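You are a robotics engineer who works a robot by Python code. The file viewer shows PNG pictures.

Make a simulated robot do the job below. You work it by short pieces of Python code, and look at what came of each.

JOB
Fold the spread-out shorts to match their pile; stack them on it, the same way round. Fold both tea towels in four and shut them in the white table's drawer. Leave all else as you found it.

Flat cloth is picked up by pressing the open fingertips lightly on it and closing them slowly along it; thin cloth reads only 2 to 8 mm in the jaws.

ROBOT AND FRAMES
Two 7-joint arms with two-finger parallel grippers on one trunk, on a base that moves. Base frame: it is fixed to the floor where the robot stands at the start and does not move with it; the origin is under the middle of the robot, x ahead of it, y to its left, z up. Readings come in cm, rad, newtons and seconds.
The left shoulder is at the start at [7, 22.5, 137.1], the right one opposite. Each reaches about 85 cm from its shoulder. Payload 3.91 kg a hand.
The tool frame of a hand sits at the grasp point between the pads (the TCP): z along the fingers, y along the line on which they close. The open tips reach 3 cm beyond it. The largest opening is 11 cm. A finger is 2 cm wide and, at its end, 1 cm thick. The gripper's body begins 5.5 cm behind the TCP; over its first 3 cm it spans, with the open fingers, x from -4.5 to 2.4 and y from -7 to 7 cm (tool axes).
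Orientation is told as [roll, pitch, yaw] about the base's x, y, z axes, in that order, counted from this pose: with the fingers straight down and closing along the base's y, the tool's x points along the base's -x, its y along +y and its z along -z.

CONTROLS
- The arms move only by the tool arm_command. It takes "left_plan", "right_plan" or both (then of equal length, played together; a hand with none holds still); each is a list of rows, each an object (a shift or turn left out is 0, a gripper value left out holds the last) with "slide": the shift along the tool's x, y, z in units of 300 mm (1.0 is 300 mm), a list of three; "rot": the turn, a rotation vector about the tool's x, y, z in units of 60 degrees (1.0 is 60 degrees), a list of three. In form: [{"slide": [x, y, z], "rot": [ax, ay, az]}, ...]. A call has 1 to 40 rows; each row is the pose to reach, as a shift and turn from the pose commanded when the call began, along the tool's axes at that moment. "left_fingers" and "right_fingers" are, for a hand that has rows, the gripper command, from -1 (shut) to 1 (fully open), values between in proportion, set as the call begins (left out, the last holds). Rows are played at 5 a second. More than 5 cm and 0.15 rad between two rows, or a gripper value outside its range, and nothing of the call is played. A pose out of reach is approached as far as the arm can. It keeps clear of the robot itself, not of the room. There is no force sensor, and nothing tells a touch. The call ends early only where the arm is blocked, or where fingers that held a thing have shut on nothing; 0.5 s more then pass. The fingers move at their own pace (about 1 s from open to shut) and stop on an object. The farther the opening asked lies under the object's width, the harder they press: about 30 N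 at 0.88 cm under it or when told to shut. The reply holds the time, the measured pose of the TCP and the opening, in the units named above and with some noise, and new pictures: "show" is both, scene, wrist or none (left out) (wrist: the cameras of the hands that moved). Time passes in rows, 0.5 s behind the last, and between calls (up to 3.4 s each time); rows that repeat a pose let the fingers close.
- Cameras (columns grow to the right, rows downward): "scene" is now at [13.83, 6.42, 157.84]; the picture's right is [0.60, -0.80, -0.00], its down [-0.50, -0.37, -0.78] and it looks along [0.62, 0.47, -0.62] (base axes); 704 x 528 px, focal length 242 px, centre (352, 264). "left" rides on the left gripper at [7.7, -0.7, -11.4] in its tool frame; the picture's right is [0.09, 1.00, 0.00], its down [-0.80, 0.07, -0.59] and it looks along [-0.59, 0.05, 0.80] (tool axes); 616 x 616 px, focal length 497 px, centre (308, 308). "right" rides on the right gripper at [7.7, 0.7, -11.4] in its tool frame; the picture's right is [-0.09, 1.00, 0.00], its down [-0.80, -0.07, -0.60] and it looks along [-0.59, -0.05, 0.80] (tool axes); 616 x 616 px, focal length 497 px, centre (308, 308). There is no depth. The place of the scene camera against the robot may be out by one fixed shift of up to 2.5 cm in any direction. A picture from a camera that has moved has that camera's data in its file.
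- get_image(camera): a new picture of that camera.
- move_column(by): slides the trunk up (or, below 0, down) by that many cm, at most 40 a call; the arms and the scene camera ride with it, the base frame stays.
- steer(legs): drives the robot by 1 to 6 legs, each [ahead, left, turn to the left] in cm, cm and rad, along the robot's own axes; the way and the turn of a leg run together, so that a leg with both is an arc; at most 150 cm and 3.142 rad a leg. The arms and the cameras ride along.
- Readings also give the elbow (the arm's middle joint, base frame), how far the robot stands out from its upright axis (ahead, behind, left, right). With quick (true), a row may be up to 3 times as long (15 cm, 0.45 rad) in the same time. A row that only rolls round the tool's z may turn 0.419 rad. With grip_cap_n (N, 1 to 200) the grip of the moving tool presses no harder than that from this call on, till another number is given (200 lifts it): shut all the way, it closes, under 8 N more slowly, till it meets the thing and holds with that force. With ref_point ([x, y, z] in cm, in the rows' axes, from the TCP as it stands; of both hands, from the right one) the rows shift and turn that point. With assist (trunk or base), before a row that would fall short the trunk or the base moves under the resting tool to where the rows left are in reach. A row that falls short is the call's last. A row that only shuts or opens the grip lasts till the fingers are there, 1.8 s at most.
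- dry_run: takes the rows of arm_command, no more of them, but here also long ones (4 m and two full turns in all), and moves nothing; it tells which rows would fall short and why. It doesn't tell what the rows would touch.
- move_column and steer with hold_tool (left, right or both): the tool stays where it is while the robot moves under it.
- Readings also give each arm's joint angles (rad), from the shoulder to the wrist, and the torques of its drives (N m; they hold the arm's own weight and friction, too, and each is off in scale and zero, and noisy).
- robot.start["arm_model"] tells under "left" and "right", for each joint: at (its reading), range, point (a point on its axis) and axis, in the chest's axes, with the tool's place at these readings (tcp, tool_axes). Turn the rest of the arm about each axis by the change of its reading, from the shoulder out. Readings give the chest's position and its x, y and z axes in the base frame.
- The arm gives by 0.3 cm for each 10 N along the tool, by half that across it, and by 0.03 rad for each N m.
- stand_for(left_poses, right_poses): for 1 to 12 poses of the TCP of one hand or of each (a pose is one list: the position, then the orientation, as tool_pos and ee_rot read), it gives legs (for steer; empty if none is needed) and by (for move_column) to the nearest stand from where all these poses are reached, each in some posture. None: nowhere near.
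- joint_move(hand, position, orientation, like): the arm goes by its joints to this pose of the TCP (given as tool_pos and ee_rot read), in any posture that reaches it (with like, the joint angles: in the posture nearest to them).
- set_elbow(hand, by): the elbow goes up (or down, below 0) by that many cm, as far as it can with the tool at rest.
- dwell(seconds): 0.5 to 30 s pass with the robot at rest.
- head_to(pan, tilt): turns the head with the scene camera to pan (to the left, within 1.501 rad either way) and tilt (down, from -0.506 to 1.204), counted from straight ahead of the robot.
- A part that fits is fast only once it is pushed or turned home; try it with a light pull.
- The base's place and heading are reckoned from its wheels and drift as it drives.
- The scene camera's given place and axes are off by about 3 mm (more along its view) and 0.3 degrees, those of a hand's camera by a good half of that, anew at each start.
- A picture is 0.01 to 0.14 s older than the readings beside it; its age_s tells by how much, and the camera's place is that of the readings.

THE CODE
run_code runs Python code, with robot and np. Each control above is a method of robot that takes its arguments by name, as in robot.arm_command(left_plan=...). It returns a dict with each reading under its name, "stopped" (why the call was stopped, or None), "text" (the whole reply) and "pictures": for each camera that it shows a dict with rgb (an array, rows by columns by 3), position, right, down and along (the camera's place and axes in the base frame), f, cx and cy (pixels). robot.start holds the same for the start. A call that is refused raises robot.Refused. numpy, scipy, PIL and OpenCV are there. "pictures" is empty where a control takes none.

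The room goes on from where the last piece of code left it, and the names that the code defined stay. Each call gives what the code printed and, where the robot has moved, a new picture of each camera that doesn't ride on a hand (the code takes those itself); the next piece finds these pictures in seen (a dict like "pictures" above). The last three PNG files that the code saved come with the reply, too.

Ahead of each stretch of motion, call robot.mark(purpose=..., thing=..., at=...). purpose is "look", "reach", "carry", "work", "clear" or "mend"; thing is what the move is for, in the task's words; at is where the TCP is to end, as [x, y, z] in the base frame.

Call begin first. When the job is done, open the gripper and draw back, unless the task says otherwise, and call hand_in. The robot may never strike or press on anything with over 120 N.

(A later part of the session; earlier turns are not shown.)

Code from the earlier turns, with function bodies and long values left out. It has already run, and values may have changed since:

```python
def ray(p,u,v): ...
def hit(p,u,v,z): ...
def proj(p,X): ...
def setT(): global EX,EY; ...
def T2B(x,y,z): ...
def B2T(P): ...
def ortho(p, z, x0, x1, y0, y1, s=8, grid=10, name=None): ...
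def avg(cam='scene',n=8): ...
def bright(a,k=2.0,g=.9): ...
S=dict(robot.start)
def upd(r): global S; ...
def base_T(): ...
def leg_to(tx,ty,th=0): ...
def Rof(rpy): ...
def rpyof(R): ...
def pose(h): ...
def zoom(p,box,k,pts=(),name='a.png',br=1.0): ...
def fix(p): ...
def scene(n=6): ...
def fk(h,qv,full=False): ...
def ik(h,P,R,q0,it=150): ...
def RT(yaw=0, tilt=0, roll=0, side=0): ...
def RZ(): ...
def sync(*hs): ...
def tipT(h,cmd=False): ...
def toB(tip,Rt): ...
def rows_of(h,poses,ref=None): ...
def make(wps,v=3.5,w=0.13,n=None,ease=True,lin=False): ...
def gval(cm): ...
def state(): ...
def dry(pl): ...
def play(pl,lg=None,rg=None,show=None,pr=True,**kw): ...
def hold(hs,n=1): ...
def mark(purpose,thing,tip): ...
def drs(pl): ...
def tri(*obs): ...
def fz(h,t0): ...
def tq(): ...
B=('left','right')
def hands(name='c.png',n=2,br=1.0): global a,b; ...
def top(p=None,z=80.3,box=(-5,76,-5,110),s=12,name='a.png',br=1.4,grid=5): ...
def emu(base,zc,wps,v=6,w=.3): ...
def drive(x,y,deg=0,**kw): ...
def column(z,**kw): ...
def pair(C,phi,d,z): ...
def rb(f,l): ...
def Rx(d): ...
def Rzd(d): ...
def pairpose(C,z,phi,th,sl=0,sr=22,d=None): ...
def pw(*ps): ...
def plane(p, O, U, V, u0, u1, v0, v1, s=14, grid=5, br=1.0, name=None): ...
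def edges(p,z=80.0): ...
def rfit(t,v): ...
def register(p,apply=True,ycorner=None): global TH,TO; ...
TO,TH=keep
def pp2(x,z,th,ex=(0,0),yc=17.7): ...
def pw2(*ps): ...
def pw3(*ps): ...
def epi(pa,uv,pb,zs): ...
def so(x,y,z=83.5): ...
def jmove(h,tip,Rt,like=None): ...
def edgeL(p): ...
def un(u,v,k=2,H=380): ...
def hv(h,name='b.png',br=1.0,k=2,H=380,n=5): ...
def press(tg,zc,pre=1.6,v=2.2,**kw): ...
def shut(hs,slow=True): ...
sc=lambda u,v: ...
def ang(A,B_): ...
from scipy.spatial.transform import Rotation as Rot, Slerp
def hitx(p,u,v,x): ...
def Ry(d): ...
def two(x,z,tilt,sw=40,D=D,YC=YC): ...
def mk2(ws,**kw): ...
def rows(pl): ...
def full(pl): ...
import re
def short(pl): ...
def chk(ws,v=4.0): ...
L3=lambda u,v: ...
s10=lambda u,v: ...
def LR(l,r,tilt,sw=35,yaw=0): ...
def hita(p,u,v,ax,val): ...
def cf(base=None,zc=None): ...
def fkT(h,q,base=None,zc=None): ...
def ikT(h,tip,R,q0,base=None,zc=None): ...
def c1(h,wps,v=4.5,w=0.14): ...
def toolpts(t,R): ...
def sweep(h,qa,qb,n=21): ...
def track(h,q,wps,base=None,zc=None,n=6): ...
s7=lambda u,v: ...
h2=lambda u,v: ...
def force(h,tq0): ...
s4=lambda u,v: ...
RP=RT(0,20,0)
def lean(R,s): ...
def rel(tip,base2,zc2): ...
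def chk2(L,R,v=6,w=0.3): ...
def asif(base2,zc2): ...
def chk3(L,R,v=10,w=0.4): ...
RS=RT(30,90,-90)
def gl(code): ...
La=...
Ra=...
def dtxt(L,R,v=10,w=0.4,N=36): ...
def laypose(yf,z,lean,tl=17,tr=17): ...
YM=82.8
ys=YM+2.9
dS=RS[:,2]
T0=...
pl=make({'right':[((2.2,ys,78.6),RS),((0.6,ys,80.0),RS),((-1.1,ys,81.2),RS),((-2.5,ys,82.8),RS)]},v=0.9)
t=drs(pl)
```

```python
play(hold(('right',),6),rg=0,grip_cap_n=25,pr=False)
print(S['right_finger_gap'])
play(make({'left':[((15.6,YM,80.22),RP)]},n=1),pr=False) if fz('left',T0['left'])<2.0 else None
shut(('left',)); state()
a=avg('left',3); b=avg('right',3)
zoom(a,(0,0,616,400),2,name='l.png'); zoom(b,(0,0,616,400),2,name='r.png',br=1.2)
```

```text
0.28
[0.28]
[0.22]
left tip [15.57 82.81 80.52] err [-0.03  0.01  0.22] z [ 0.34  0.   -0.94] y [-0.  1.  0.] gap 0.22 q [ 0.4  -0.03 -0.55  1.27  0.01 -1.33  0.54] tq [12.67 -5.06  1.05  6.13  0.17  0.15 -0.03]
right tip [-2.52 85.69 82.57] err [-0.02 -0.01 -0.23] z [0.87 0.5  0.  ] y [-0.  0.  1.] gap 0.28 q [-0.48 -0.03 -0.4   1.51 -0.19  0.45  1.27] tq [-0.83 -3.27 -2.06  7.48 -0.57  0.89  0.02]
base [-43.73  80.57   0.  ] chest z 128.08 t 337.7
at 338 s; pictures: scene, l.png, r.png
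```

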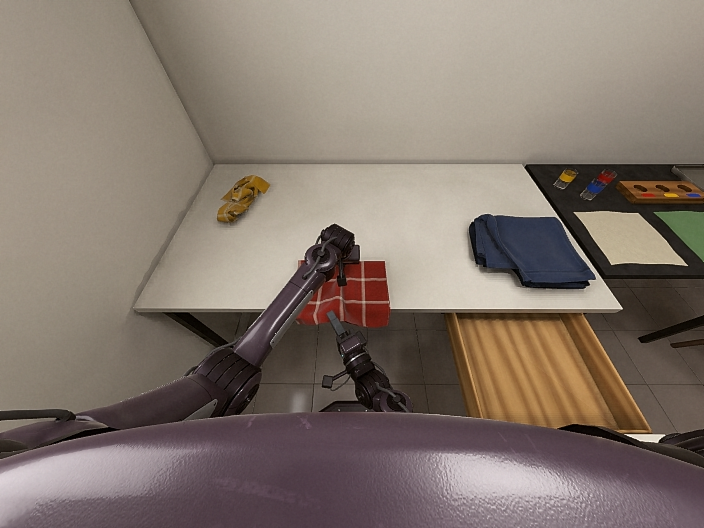

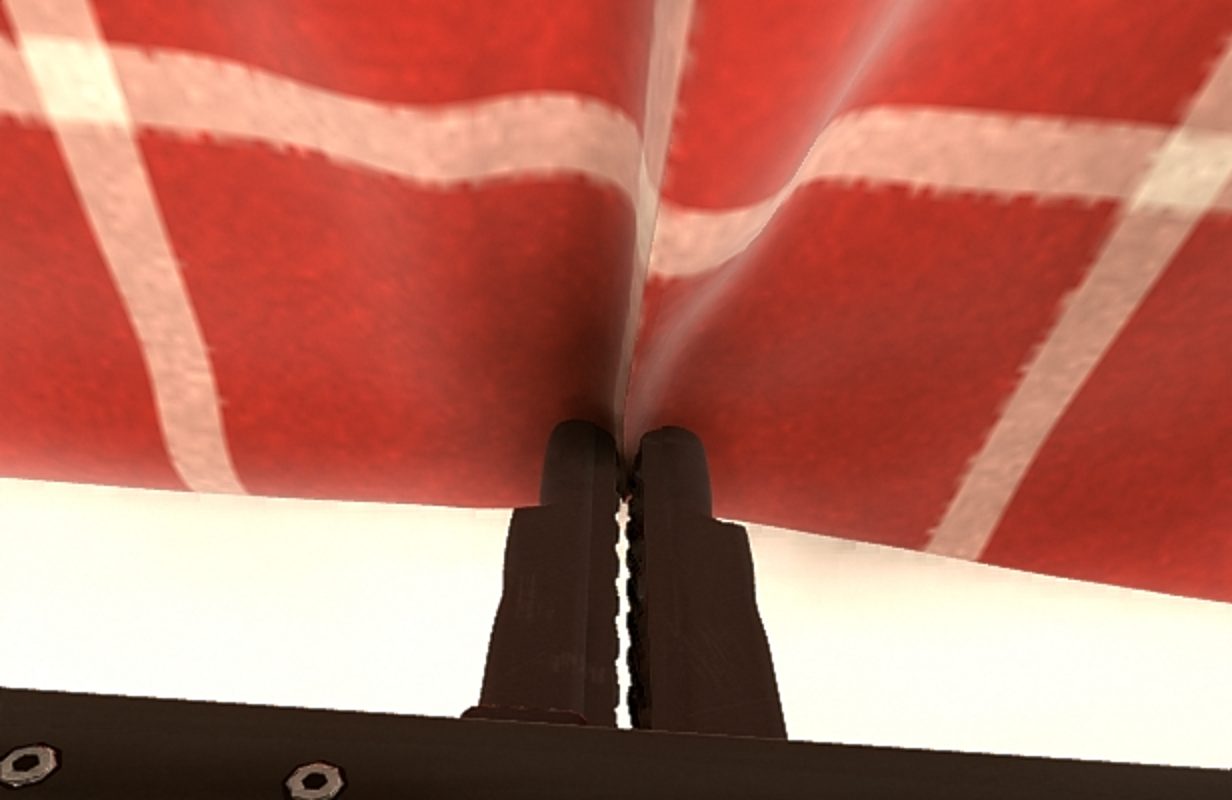

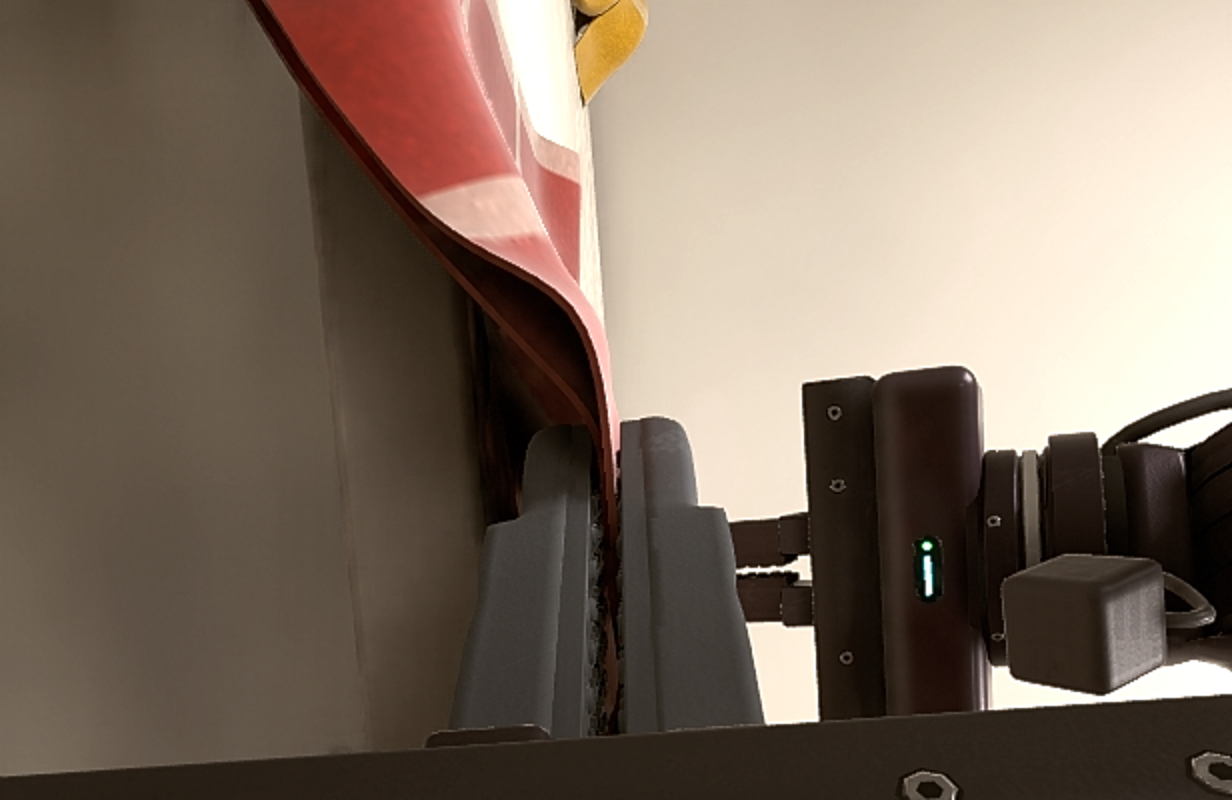

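```python
Ll=[((15.6,YM,86),RP),((15.6,YM,92),RT(0,24,0)),((15.8,YM,98.2),RT(0,28,0))]
Rl=[((-2.5,YM+2.5,85.5),Rx(-35)@RS),((-2.4,YM+1.3,91),Rx(-72)@RS),((-2.3,YM+0.6,97.2),RT(0,50,0))]
pl=make({'left':Ll,'right':Rl},v=1.8,w=0.13); t=drs(pl); print(len(pl['left']),t)
if t.startswith('every'):
    mark('work','red tea towel: second fold',Rl[-1][0])
    play(pl)
    hands('h.png'); p=scene(3); zoom(p,(270,190,430,350),6,name='s.png',br=1.2)
```

```text
16 right hand would fall short: row 13, 14, 15, 16 (row 13: the arm would meet the robot's body; short by 0.9 cm and 0.052 rad; the last pose is in reach with the trunk moved by -10.0 cm; with assist the robot looks for a place from which the rows are in reach)
at 338 s; pictures: scene
```

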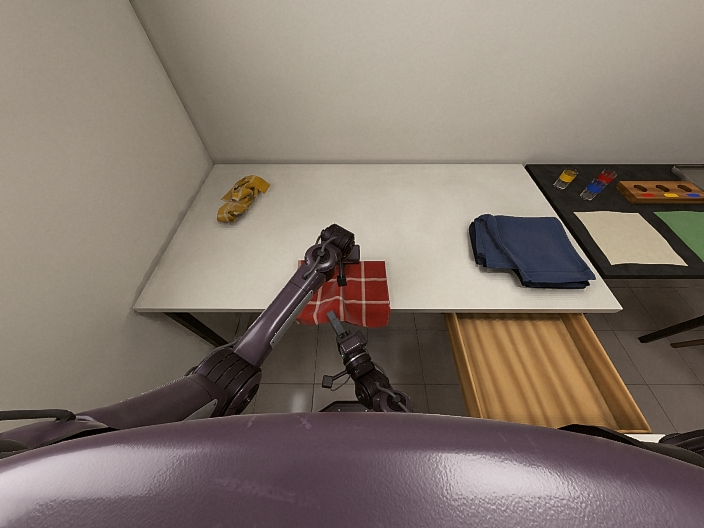

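```python
def liftpl(dx,dy,tr=50):
    Ll=[((15.6,YM,86),RP),((15.6+dx*.35,YM+dy*.3,92),RT(0,24,0)),((15.8+dx,YM+dy,98.2),RT(0,28,0))]
    Rl=[((-2.5,YM+2.5,85.5),Rx(-35)@RS),((-2.4+dx*.35,YM+1.3+dy*.3,91),Rx(-72)@RS),((-2.3+dx,YM+0.6+dy,97.2),RT(0,tr,0))]
    return make({'left':Ll,'right':Rl},v=1.9,w=0.13)
for dx,dy,tr in ((0,-6,50),(3,-4,50),(4,0,50),(0,0,40),(3,-6,42)):
    print(dx,dy,tr,drs(liftpl(dx,dy,tr))[:130])
```

```text
0 -6 50 right hand would fall short: row 14, 15, 16, 17 (row 14: the arm would meet the robot's body; short by 0.9 cm and 0.035 rad; anoth
3 -4 50 right hand would fall short: row 15, 16, 17 (row 15: the arm would meet the robot's body; short by 1.7 cm and 0.07 rad; another po
4 0 50 right hand would fall short: row 15, 16 (row 15: the arm would meet the robot's body; short by 0.6 cm and 0.035 rad; the last pose
0 0 40 right hand would fall short: row 13, 14, 15, 16 (row 13: the arm would meet the robot's body; short by 0.9 cm and 0.07 rad; the la
3 -6 42 right hand would fall short: row 15, 16, 17 (row 15: the arm would meet the robot's body; short by 0.8 cm and 0.035 rad; another p
at 338 s; pictures: scene
```

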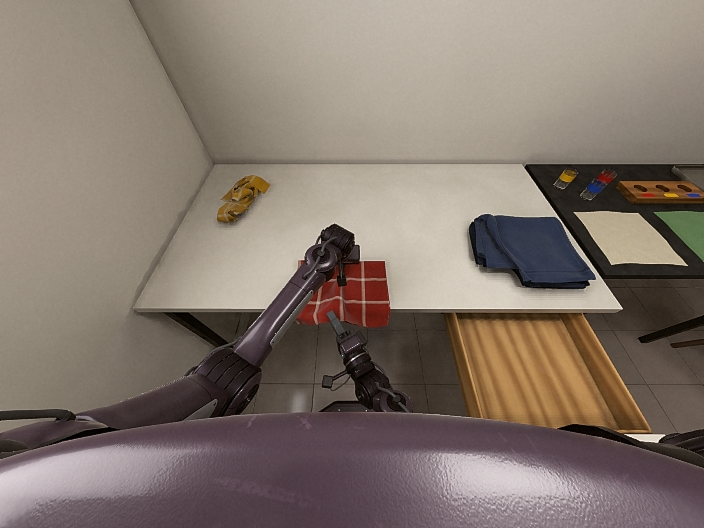

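```python
def elb(): print([(h,np.round(B2T(np.array(S[h+'_elbow'])),1).tolist(),np.round(S[h+'_joint angles'],2).tolist()) for h in B])
elb()
mark('work','red tea towel: second fold',(-2.3,YM,97.2))
r=robot.set_elbow(hand='right',by=-3); upd(r); print(r['stopped'], r['text'][:200]); elb()
for dx,dy,tr in ((0,0,50),(0,-6,50),(3,-4,50)):
    print(dx,dy,tr,drs(liftpl(dx,dy,tr))[:130])
```

```text
[('left', [-23.5, 100.8, 101.1], [0.4, -0.03, -0.55, 1.27, 0.0, -1.33, 0.54]), ('right', [-48.7, 59.2, 100.7], [-0.48, -0.03, -0.4, 1.52, -0.19, 0.45, 1.27])]
None clock: 338.4
left_tool_pos: [88.21, 65.86, 83.34]
left_ee_rot: [0.002, -0.351, 0.323]
left_finger_gap: 0.22
left_joint angles: [0.398, -0.028, -0.552, 1.276, 0.007, -1.33, 0.543]
left_joint torques: [
[('left', [-23.5, 100.8, 101.1], [0.4, -0.03, -0.55, 1.28, 0.01, -1.33, 0.54]), ('right', [-47.6, 56.6, 100.0], [-0.43, 0.07, -0.54, 1.52, -0.0, 0.46, 1.4])]
0 0 50 right hand would fall short: row 14, 15, 16 (row 14: the arm would meet the robot's body; short by 1.9 cm and 0.105 rad; the last 
0 -6 50 right hand would fall short: row 14, 15, 16, 17 (row 14: the arm would meet the robot's body; short by 0.9 cm and 0.035 rad; anoth
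3 -4 50 right hand would fall short: row 15, 16, 17 (row 15: the arm would meet the robot's body; short by 1.8 cm and 0.087 rad; another p
at 338 s; pictures: scene
```

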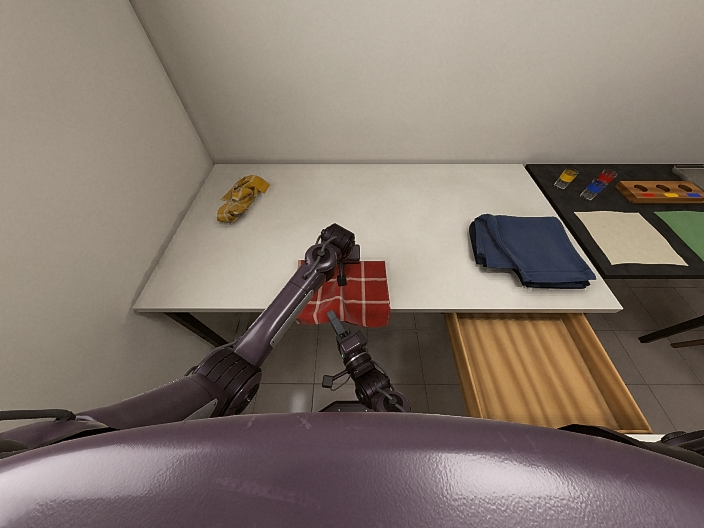

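```python
def Rz3(d): return Rot.from_euler('z',d,degrees=True).as_matrix()
def PP(C,phi,zl,tl=20,tr=40,lean=0,half=9.1,dzr=-1.0,dyr=0.6):
    M=Rz3(phi); C=np.array([C[0],C[1],0.])
    l=C+M@np.array([half,0,zl]); r=C+M@np.array([-half,dyr,zl+dzr])
    return (l,M@Rx(lean)@RT(0,tl,0)),(r,M@Rx(lean)@RT(0,tr,0))
def liftpl(ws,**kw):
    Ll=[((15.6,YM,86),RP)]+[w[0] for w in ws]
    Rl=[((-2.5,YM+2.5,85.5),Rx(-35)@RS)]+[w[1] for w in ws]
    return make({'left':Ll,'right':Rl},**kw)
w1=(((15.6,YM,91.5),RT(0,22,0)),((-2.4,YM+1.3,90.6),Rx(-70)@RS))
for C,phi,z in (((8,80),65,99),((10,78),65,99),((8,76),65,101),((6,80),70,101)):
    ws=[w1,PP(((6.6+C[0])/2,(YM+C[1])/2),22,97,20,48),PP(C,phi,z,20,40)]
    pl=liftpl(ws,v=2.2,w=0.13); print(C,phi,z,len(pl['left']),re.sub(r'row (\d+), [\d, ]+',r'row \1.. ',drs(pl))[:200])
```

```text
(8, 80) 65 99 24 left hand would fall short: row 22.. (row 22: joint 6 at its end (1 is at the shoulder); short by 0.9 cm and 0.105 rad; another posture of the arm reaches the last pose; with assist the robot looks fo
(10, 78) 65 99 24 left hand would fall short: row 23.. (row 23: joint 6 at its end (1 is at the shoulder); short by 0.6 cm and 0.087 rad; another posture of the arm reaches the last pose; with assist the robot looks fo
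(8, 76) 65 101 24 left hand would fall short: row 21.. (row 21: joint 6 at its end (1 is at the shoulder); short by 0.4 cm and 0.052 rad; another posture of the arm reaches the last pose; with assist the robot looks fo
(6, 80) 70 101 25 left hand would fall short: row 21.. (row 21: joint 6 at its end (1 is at the shoulder); short by 0.9 cm and 0.105 rad; another posture of the arm reaches the last pose; with assist the robot looks fo
at 339 s; pictures: scene
```

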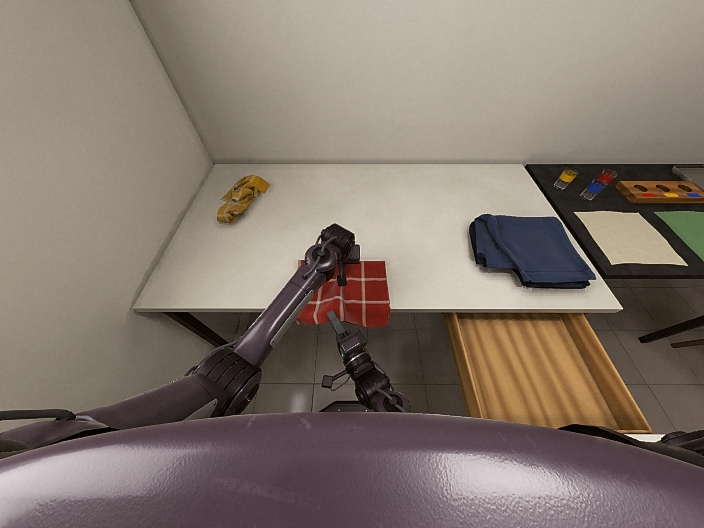

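```python
for C,phi,z,ln,tl in (((10,79),65,99,-20,15),((10,79),65,99,-20,8),((12,78),68,99,-20,15),((9,79),60,98.5,-15,15)):
    ws=[w1,PP(((6.6+C[0])/2,(YM+C[1])/2),22,97,20,48,ln*.3),PP(C,phi,z,tl,38,ln)]
    pl=liftpl(ws,v=2.2,w=0.13); print(C,phi,z,len(pl['left']),re.sub(r'row (\d+), [\d, ]+',r'row \1.. ',drs(pl))[:200])
```

```text
(10, 79) 65 99 25 every row is in reach
(10, 79) 65 99 25 every row is in reach
(12, 78) 68 99 25 every row is in reach
(9, 79) 60 98.5 24 right hand would fall short: row 21 (row 21: the arm would meet the robot's body; short by 0.7 cm and 0.052 rad; another posture of the arm reaches the last pose; with assist the robot looks for a pla
at 339 s; pictures: scene
```

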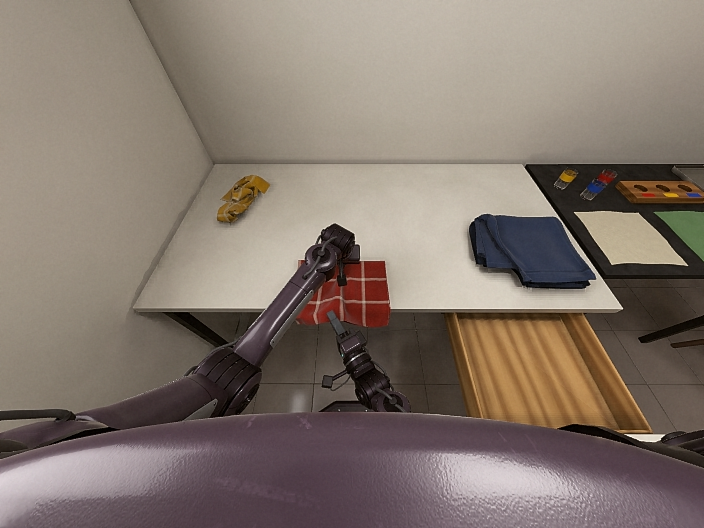

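```python
C=(12,78)
ws=[w1,PP(((6.6+C[0])/2,(YM+C[1])/2),22,97,20,48,-6),PP(C,68,99,15,40,-20)]
pl=liftpl(ws,v=2.0,w=0.12); t=drs(pl); print(len(pl['left']),t[:200])
if t.startswith('every'):
    mark('work','red tea towel: second fold',tuple(ws[-1][1][0]))
    play(pl); print(S['stopped'])
    hands('h.png'); p=scene(3); zoom(p,(270,170,430,330),6,name='s.png',br=1.2)
```

```text
27 every row is in reach
left tip [15.39 86.51 99.05] err [-0.02  0.07  0.05] z [ 0.4   0.12 -0.91] y [-0.87  0.36 -0.34] gap 0.22 q [ 0.62  0.12 -0.74  1.64  0.55 -1.83  1.38] tq [14.86 -2.89  4.75  6.32  0.1   0.55  0.  ]
right tip [ 7.96 69.88 97.84] err [-0.08  0.09 -0.16] z [ 0.48  0.5  -0.72] y [-0.87  0.35 -0.34] gap 0.28 q [ 0.27  0.49 -0.15  2.01 -1.38 -0.67  0.58] tq [ 6.06  2.75  4.23  5.69  1.    0.3  -0.01]
base [-43.73  80.57   0.  ] chest z 128.03 t 347.2
None
at 348 s; pictures: scene, h.png, s.png
```

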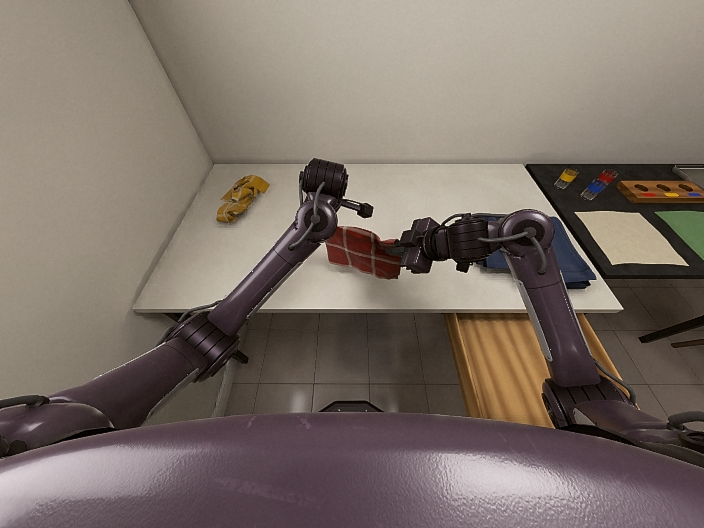

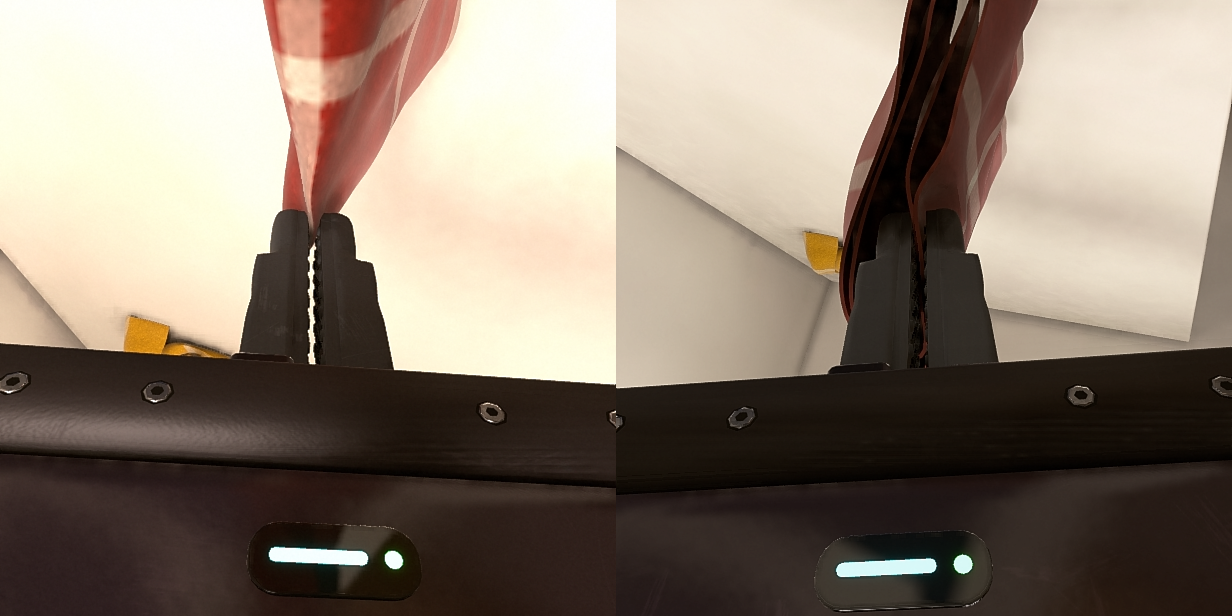

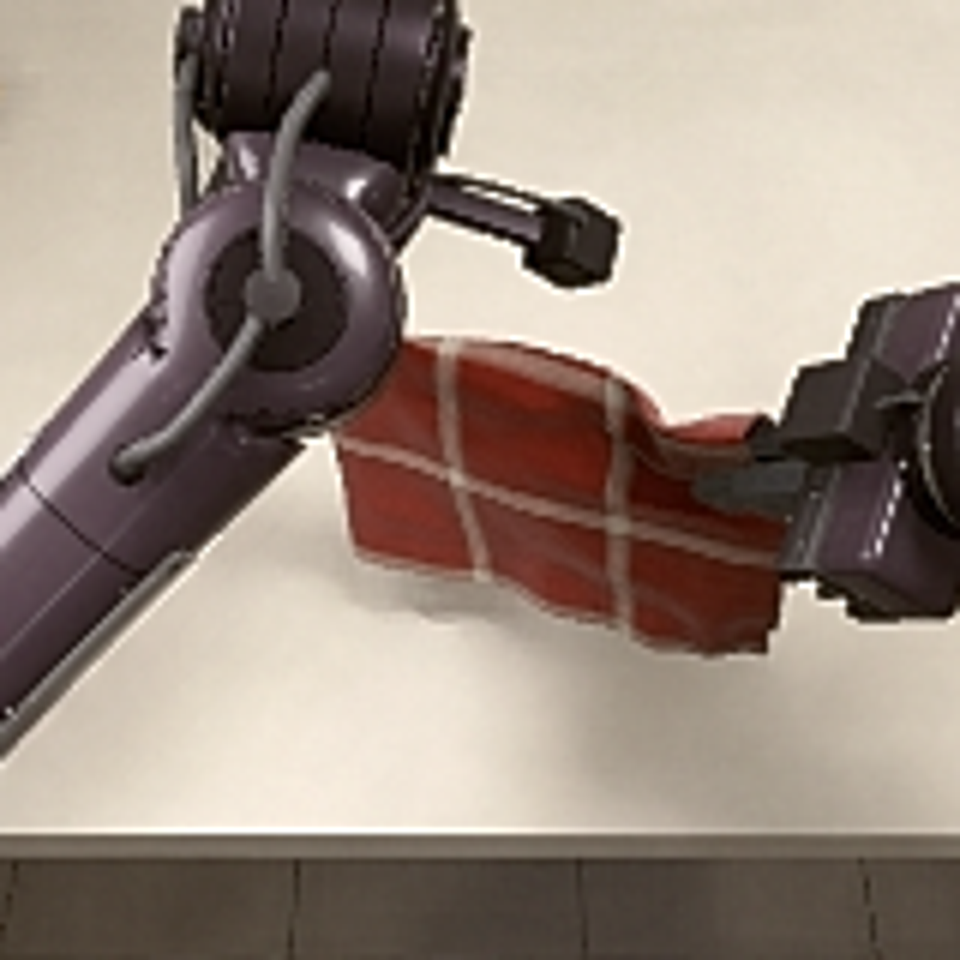

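```python
XC=-12.5
def DP(y,zl,tl=17,tr=20,lean=-20): return PP((XC,y),0,zl,tl,tr,lean,dzr=-0.6)
for b2_ in ((-38,72,-70),(-40,72,-68),(-42,73,-66),(-36,72,-72),(-34,72,-75),(-42,70,-65),(-43.7,75,-68)):
    f2=asif(b2_,128)
    ws=[DP(13,88,16,32),DP(11.8,82.5,17,28),DP(25.5,69.7,17,18,-22)]
    print(b2_,dtxt([f2(*w[0]) for w in ws],[f2(*w[1]) for w in ws],v=3,w=0.15))
```

```text
(-38, 72, -70) OK
(-40, 72, -68) OK
(-42, 73, -66) OK
(-36, 72, -72) OK
(-34, 72, -75) OK
(-42, 70, -65) OK
(-43.7, 75, -68) OK
at 348 s; pictures: scene
```

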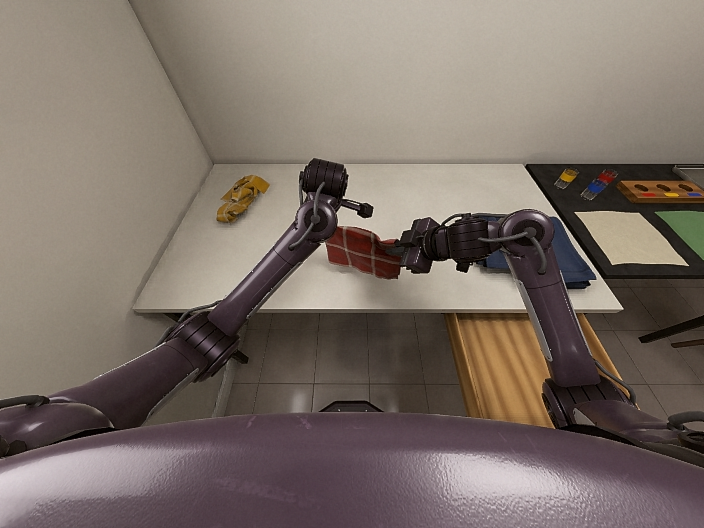

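```python
mark('carry','red tea towel into the drawer',(-21.6,26,69.2))
drive(-43,74.5,-67); state()
p=scene(4); print(register(p,apply=False))
ortho(p,80,-40,40,-5,110,s=8,grid=10,name='o.png')
```

```text
left tip [-13.59  22.36  99.01] err [0. 0. 0.] z [ 0.27 -0.32 -0.91] y [-0.02  0.94 -0.34] gap 0.22 q [ 0.61  0.12 -0.75  1.65  0.55 -1.82  1.39] tq [15.44 -3.94  4.    6.34  0.17  0.44 -0.04]
right tip [-31.78  22.55  97.86] err [0. 0. 0.] z [ 0.65 -0.25 -0.72] y [-0.02  0.94 -0.34] gap 0.28 q [ 0.27  0.49 -0.15  2.   -1.38 -0.67  0.58] tq [5.48 3.4  4.63 6.02 0.99 0.32 0.04]
base [-43.1   73.98  -1.16] chest z 128.03 t 351.7
front x0 1.44 rot 1.19 deg n 3; right edge y0 1.50 n 29
None
at 352 s; pictures: scene, o.png
```

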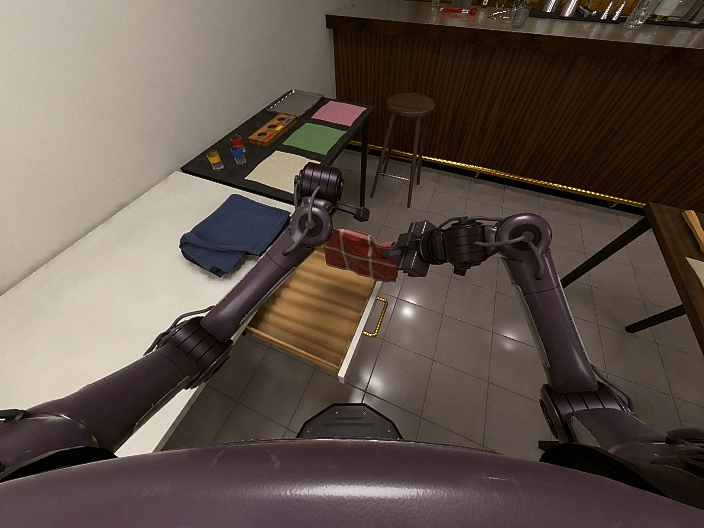

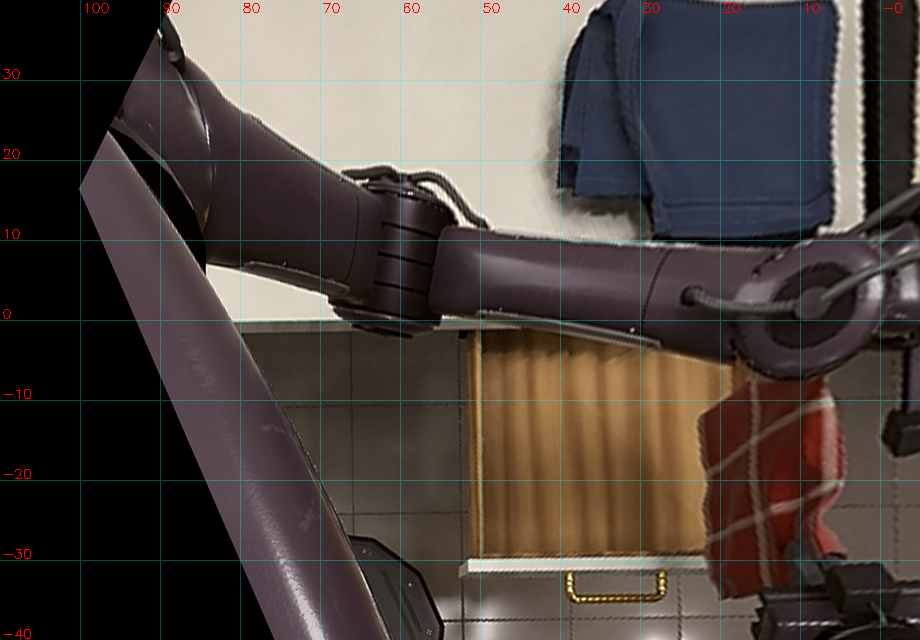

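```python
def cf(base=None,zc=None):
    bs=np.array([*base_T()[:2],np.degrees(base_T()[2])]) if base is None else base
    zc=S['chest position'][2] if zc is None else zc
    Rz_=Rz3(bs[2])
    return np.array([bs[0],bs[1],zc])+Rz_@np.array([0.5,-0.3,0]),Rz_
def asif(base2,zc2):
    b1=base_T(); z1=S['chest position'][2]
    Rz_=Rz3(np.degrees(b1[2])-base2[2])
    def f(tip,R):
        v=np.array(tip,float)-np.array([base2[0],base2[1],zc2])
        return (np.array([b1[0],b1[1],z1])+Rz_@v, Rz_@R)
    return f
p=scene(5)
ortho(p,76.6,-40,5,0,60,s=18,grid=5,name='o.png'); ortho(p,80,-8,12,40,90,s=20,grid=2,name='o2.png'); hands('h.png')
```

```text
at 352 s; pictures: o.png, o2.png, h.png
```

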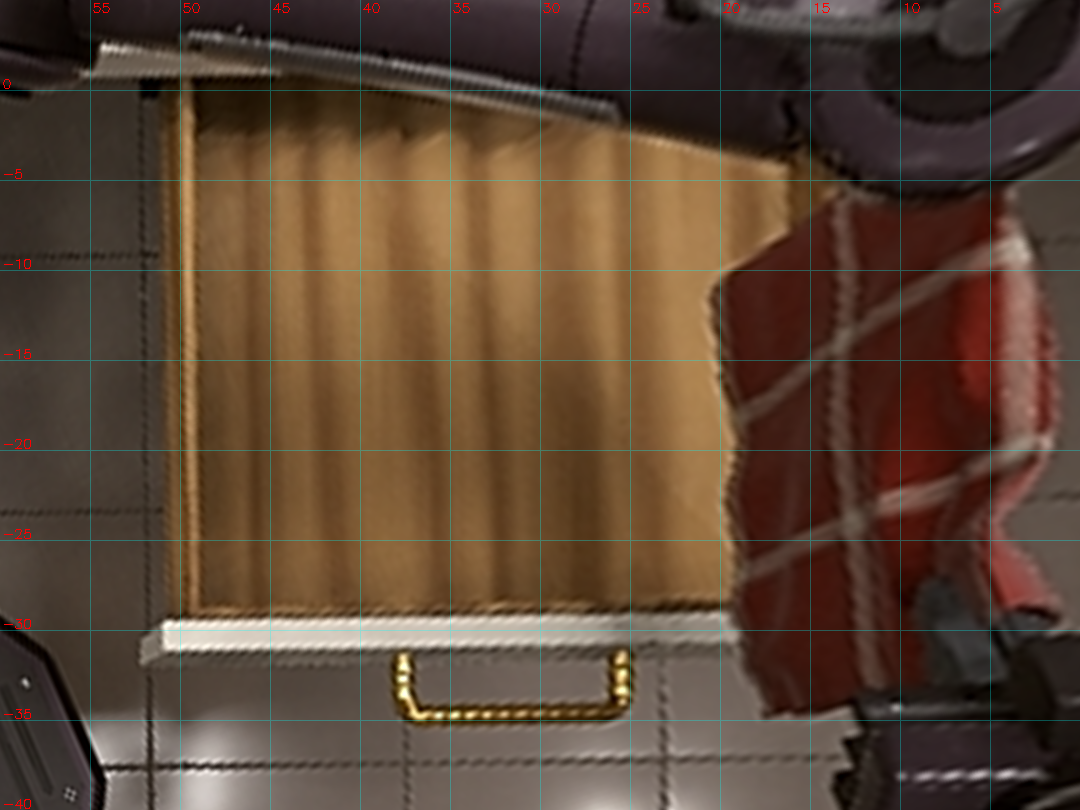

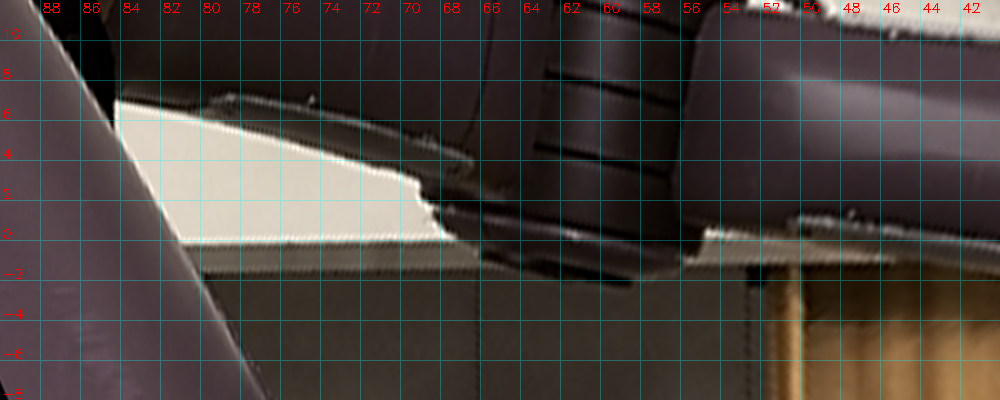

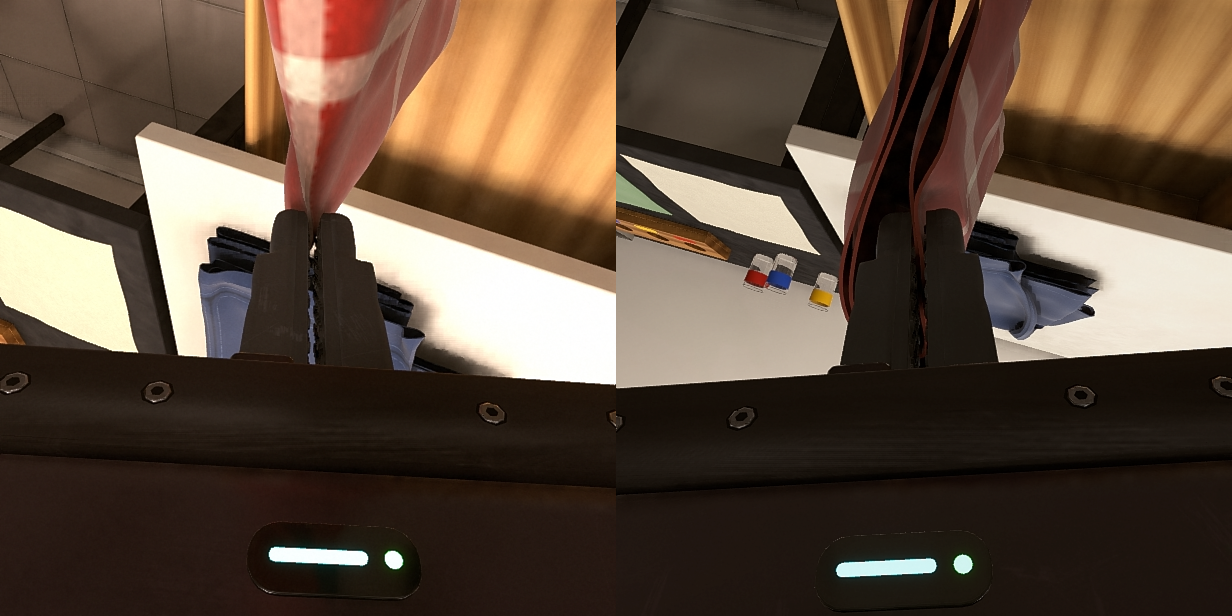

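```python
print('corner L',hita(a,136,137,2,80),'R',hita(b,786-616,143,2,80))
print('edge L',hita(a,612,290,2,80),'R',hita(b,612,240,2,80))
print('tri corner',tri((a,136,137),(b,170,143)))
print('R wall outer top',hita(a,246,100,2,75.3),hita(a,246,10,2,75.3),'inner',hita(a,259,60,2,75.3))
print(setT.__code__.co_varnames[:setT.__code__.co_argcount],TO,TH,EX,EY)
```

```text
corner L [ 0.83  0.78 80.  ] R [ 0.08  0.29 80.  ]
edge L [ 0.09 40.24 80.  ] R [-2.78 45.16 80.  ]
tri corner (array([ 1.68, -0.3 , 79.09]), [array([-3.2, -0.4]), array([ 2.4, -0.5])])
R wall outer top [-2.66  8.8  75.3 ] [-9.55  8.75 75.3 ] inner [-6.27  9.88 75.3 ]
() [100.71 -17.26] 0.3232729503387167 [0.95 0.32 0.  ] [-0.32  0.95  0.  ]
at 352 s; pictures: none, as the robot has not moved
```

```python
def shiftT(ox,oy,deg):
    global TO,TH
    TO=np.array(T2B(np.array([ox,oy,0.]))[:2]); TH=TH+np.radians(deg); setT()
shiftT(0.9,0.85,0.7); print(hita(a,136,137,2,80),base_T())
XC=-12.6
ws=[DP(17,92,16,34),DP(13.2,84,17,30)]
pl=mk2(ws,v=2.2); t=drs(pl); print(len(pl['left']),t)
if t.startswith('every'):
    play(pl)
    hands('h.png'); p=scene(3); zoom(p,(230,200,430,390),5,name='s.png',br=1.3)
```

```text
Traceback (most recent call last):
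  File "code154", line 4, in <module>
    shiftT(0.9,0.85,0.7); print(hita(a,136,137,2,80),base_T())
    ~~~~~~^^^^^^^^^^^^^^
  File "code154", line 3, in shiftT
    TO=np.array(T2B(np.array([ox,oy,0.]))[:2]); TH=TH+np.radians(deg); setT()
                ~~~^^^^^^^^^^^^^^^^^^^^^^
TypeError: T2B() missing 2 required positional arguments: 'y' and 'z'
at 352 s; pictures: none, as the robot has not moved
```

```python
def shiftT(ox,oy,deg):
    global TO,TH
    TO=np.array(T2B(ox,oy,0.))[:2].copy(); TH=TH+np.radians(deg); setT()
shiftT(0.9,0.85,0.7); cchk=hita(a,136,137,2,80); print(cchk,base_T())
XC=-12.6
ws=[DP(17,92,16,34),DP(13.2,84,17,30)]
pl=mk2(ws,v=2.2); t=drs(pl); print(len(pl['left']),t)
if t.startswith('every') and np.hypot(*cchk[:2])<0.3:
    play(pl)
    hands('h.png'); p=scene(3); zoom(p,(230,200,430,390),5,name='s.png',br=1.3)
```

```text
[-0.07 -0.07 80.  ] [-43.1   73.66  -1.17]
13 every row is in reach
left tip [-3.6  13.15 83.98] err [-0.1  -0.05 -0.02] z [ 0.29 -0.33 -0.9 ] y [ 0.    0.94 -0.34] gap 0.22 q [ 0.67 -0.1  -0.35  0.9   0.38 -1.18  1.21] tq [18.08 -2.56  0.98  8.    0.23  0.59 -0.1 ]
right tip [-21.79  13.79  83.41] err [-0.09 -0.01  0.01] z [ 0.5  -0.29 -0.81] y [-0.    0.94 -0.34] gap 0.28 q [ 0.59  0.31 -0.68  1.28 -0.76 -0.71  0.18] tq [ 9.71 -0.54  4.69  6.6   0.78  0.23  0.03]
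base [-43.1   73.66  -1.17] chest z 128.03 t 355.8
at 356 s; pictures: scene, h.png, s.png
```

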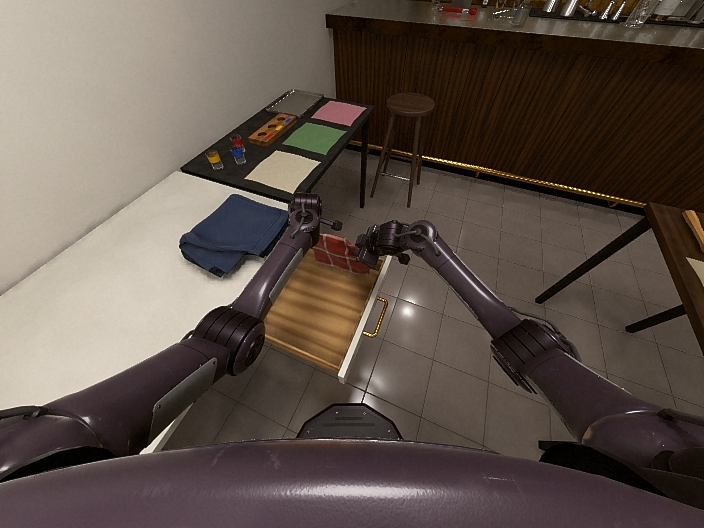

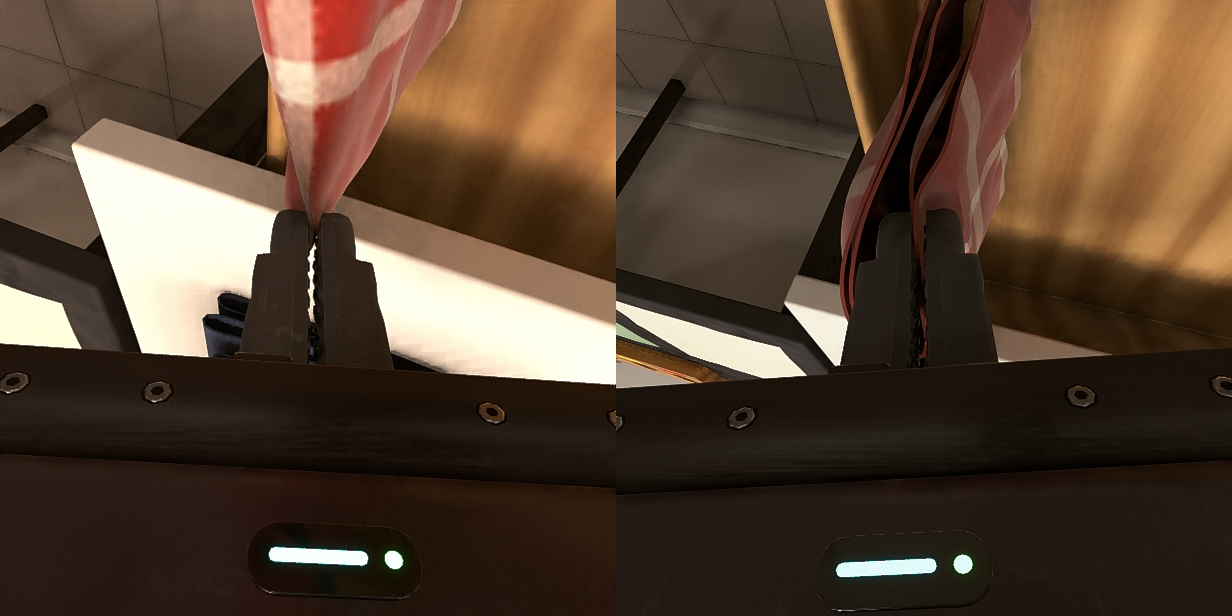

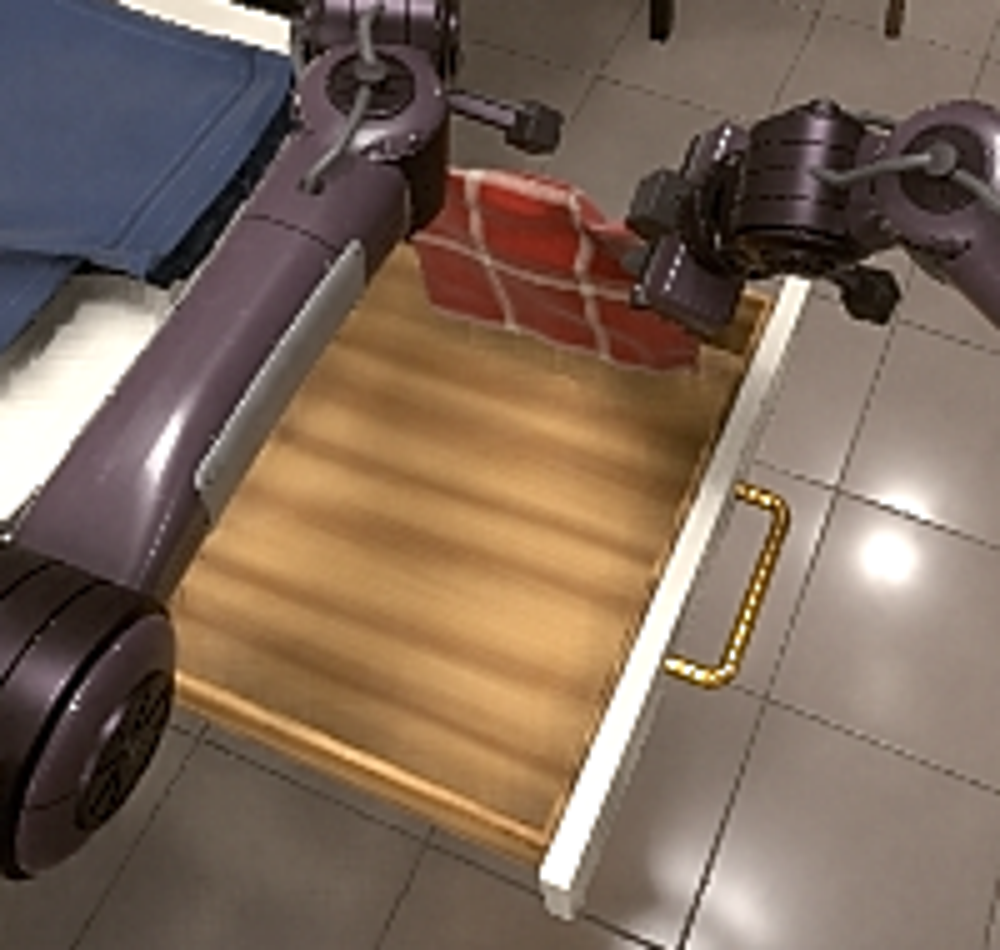

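```python
s5=lambda u,v:(230+u/5,200+v/5)
for uv in [(432,305),(512,327),(605,360),(695,370)]:
    print(uv,[np.round(hita(p,*s5(*uv),1,y),1) for y in (12,13,14)])
# floor: foot of the right wall seen by scene, and the right wall's inner top edge
print('foot',[np.round(hita(p,*s5(735,352),2,z),1) for z in (67.5,68,68.5,69)])
print('top inner',[np.round(hita(p,*s5(755,299),2,z),1) for z in (75,75.5,76)])
print('L wall top',[np.round(hita(p,*s5(400,780),2,z),1) for z in (75,75.5,76)],'panel',np.round(hita(p,*s5(560,885),2,76.6),1))
zoom(b,(200,0,616,380),3,name='r.png',br=1.6)
```

```text
(432, 305) [array([-1.7, 12. , 63.8]), array([-2.4, 13. , 65.5]), array([-3.2, 14. , 67.2])]
(512, 327) [array([-9.1, 12. , 64.7]), array([-9.7, 13. , 66.4]), array([-10.3,  14. ,  68. ])]
(605, 360) [array([-17.3,  12. ,  64.7]), array([-17.7,  13. ,  66.3]), array([-18.1,  14. ,  68. ])]
(695, 370) [array([-24.7,  12. ,  67.6]), array([-25. ,  13. ,  69.2]), array([-25.3,  14. ,  70.8])]
foot [array([-27. ,   9.2,  67.5]), array([-27.1,   9.5,  68. ]), array([-27.1,   9.8,  68.5]), array([-27.2,  10.2,  69. ])]
top inner [array([-27.9,   9.3,  75. ]), array([-28. ,   9.6,  75.5]), array([-28.,  10.,  76.])]
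L wall top [array([-20.3,  48.7,  75. ]), array([-20.5,  48.7,  75.5]), array([-20.6,  48.8,  76. ])] panel [-31.   50.4  76.6]
at 356 s; pictures: r.png
```

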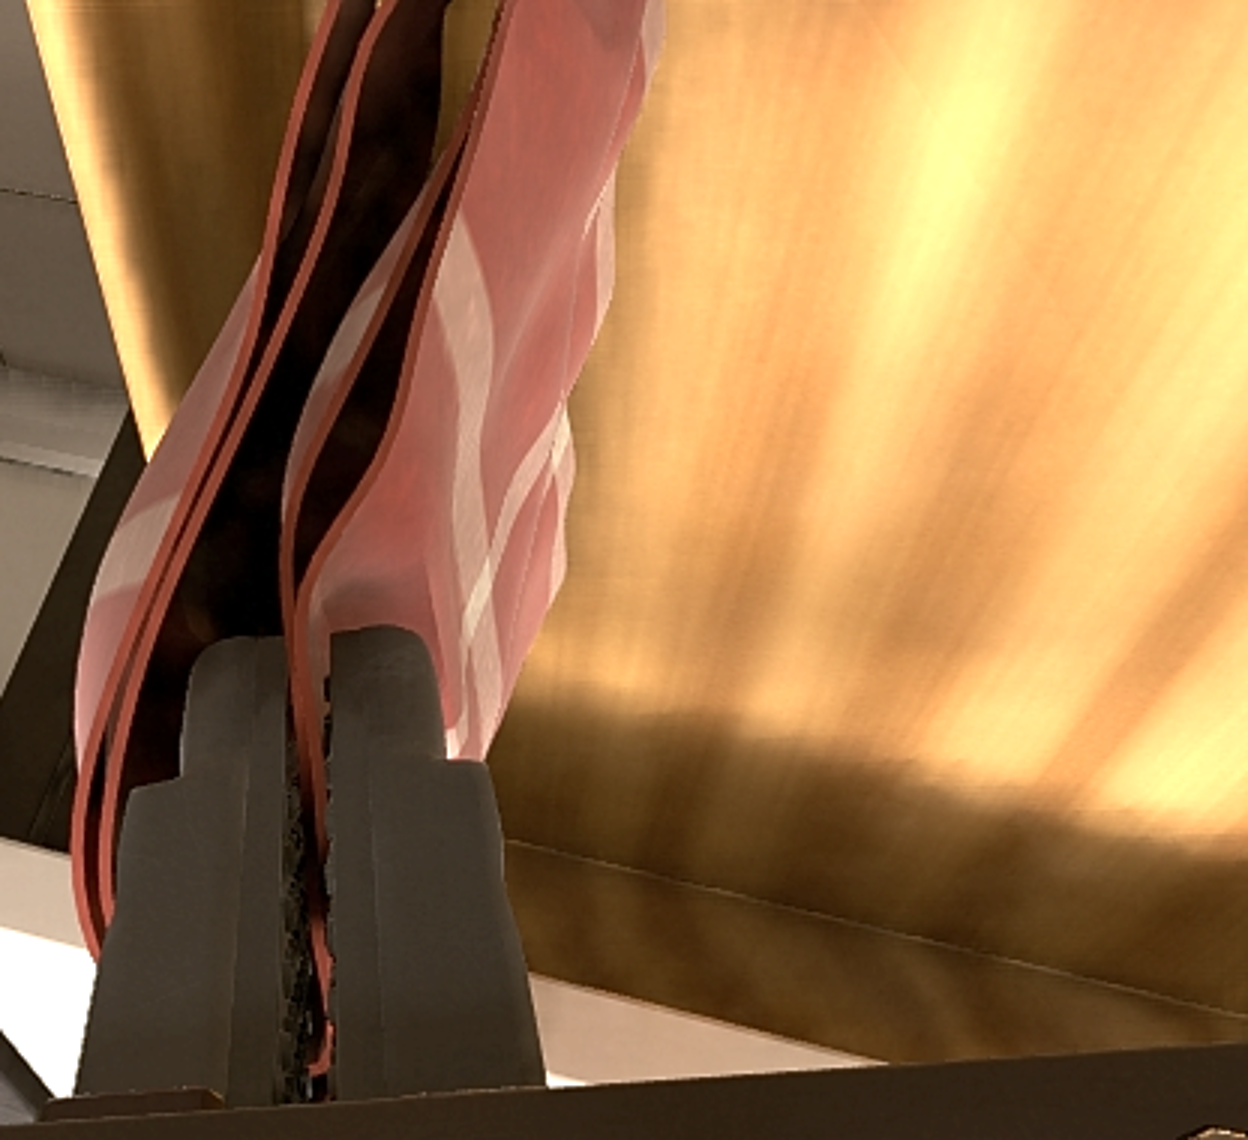

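```python
ws=[DP(12.2,83.2,17,28,-20),DP(19.5,76.9,17,21,-24),DP(26.8,70.4,17,16,-28)]
pl=mk2(ws,v=1.5); t=drs(pl); print(len(pl['left']),t)
if t.startswith('every'):
    play(pl); print(S['stopped'])
    hands('h.png',br=1.3); p=scene(3); zoom(p,(230,200,430,390),5,name='s.png',br=1.3)
```

```text
17 every row is in reach
left tip [-3.58 26.71 70.39] err [-0.08 -0.09 -0.01] z [ 0.29 -0.45 -0.84] y [-0.    0.88 -0.47] gap 0.22 q [ 0.12  0.   -0.25  1.24  0.29 -0.81  1.24] tq [11.53 -1.99  0.21  7.56  0.22  0.68 -0.15]
right tip [-21.73  27.45  69.91] err [-0.03  0.05  0.11] z [ 0.27 -0.45 -0.85] y [-0.    0.88 -0.47] gap 0.28 q [ 0.47  0.26 -1.26  1.28 -0.05 -0.93  0.09] tq [ 6.21 -2.2   4.33  5.85  0.65  0.06  0.03]
base [-43.1   73.66  -1.17] chest z 128.08 t 360.6
None
at 361 s; pictures: scene, h.png, s.png
```

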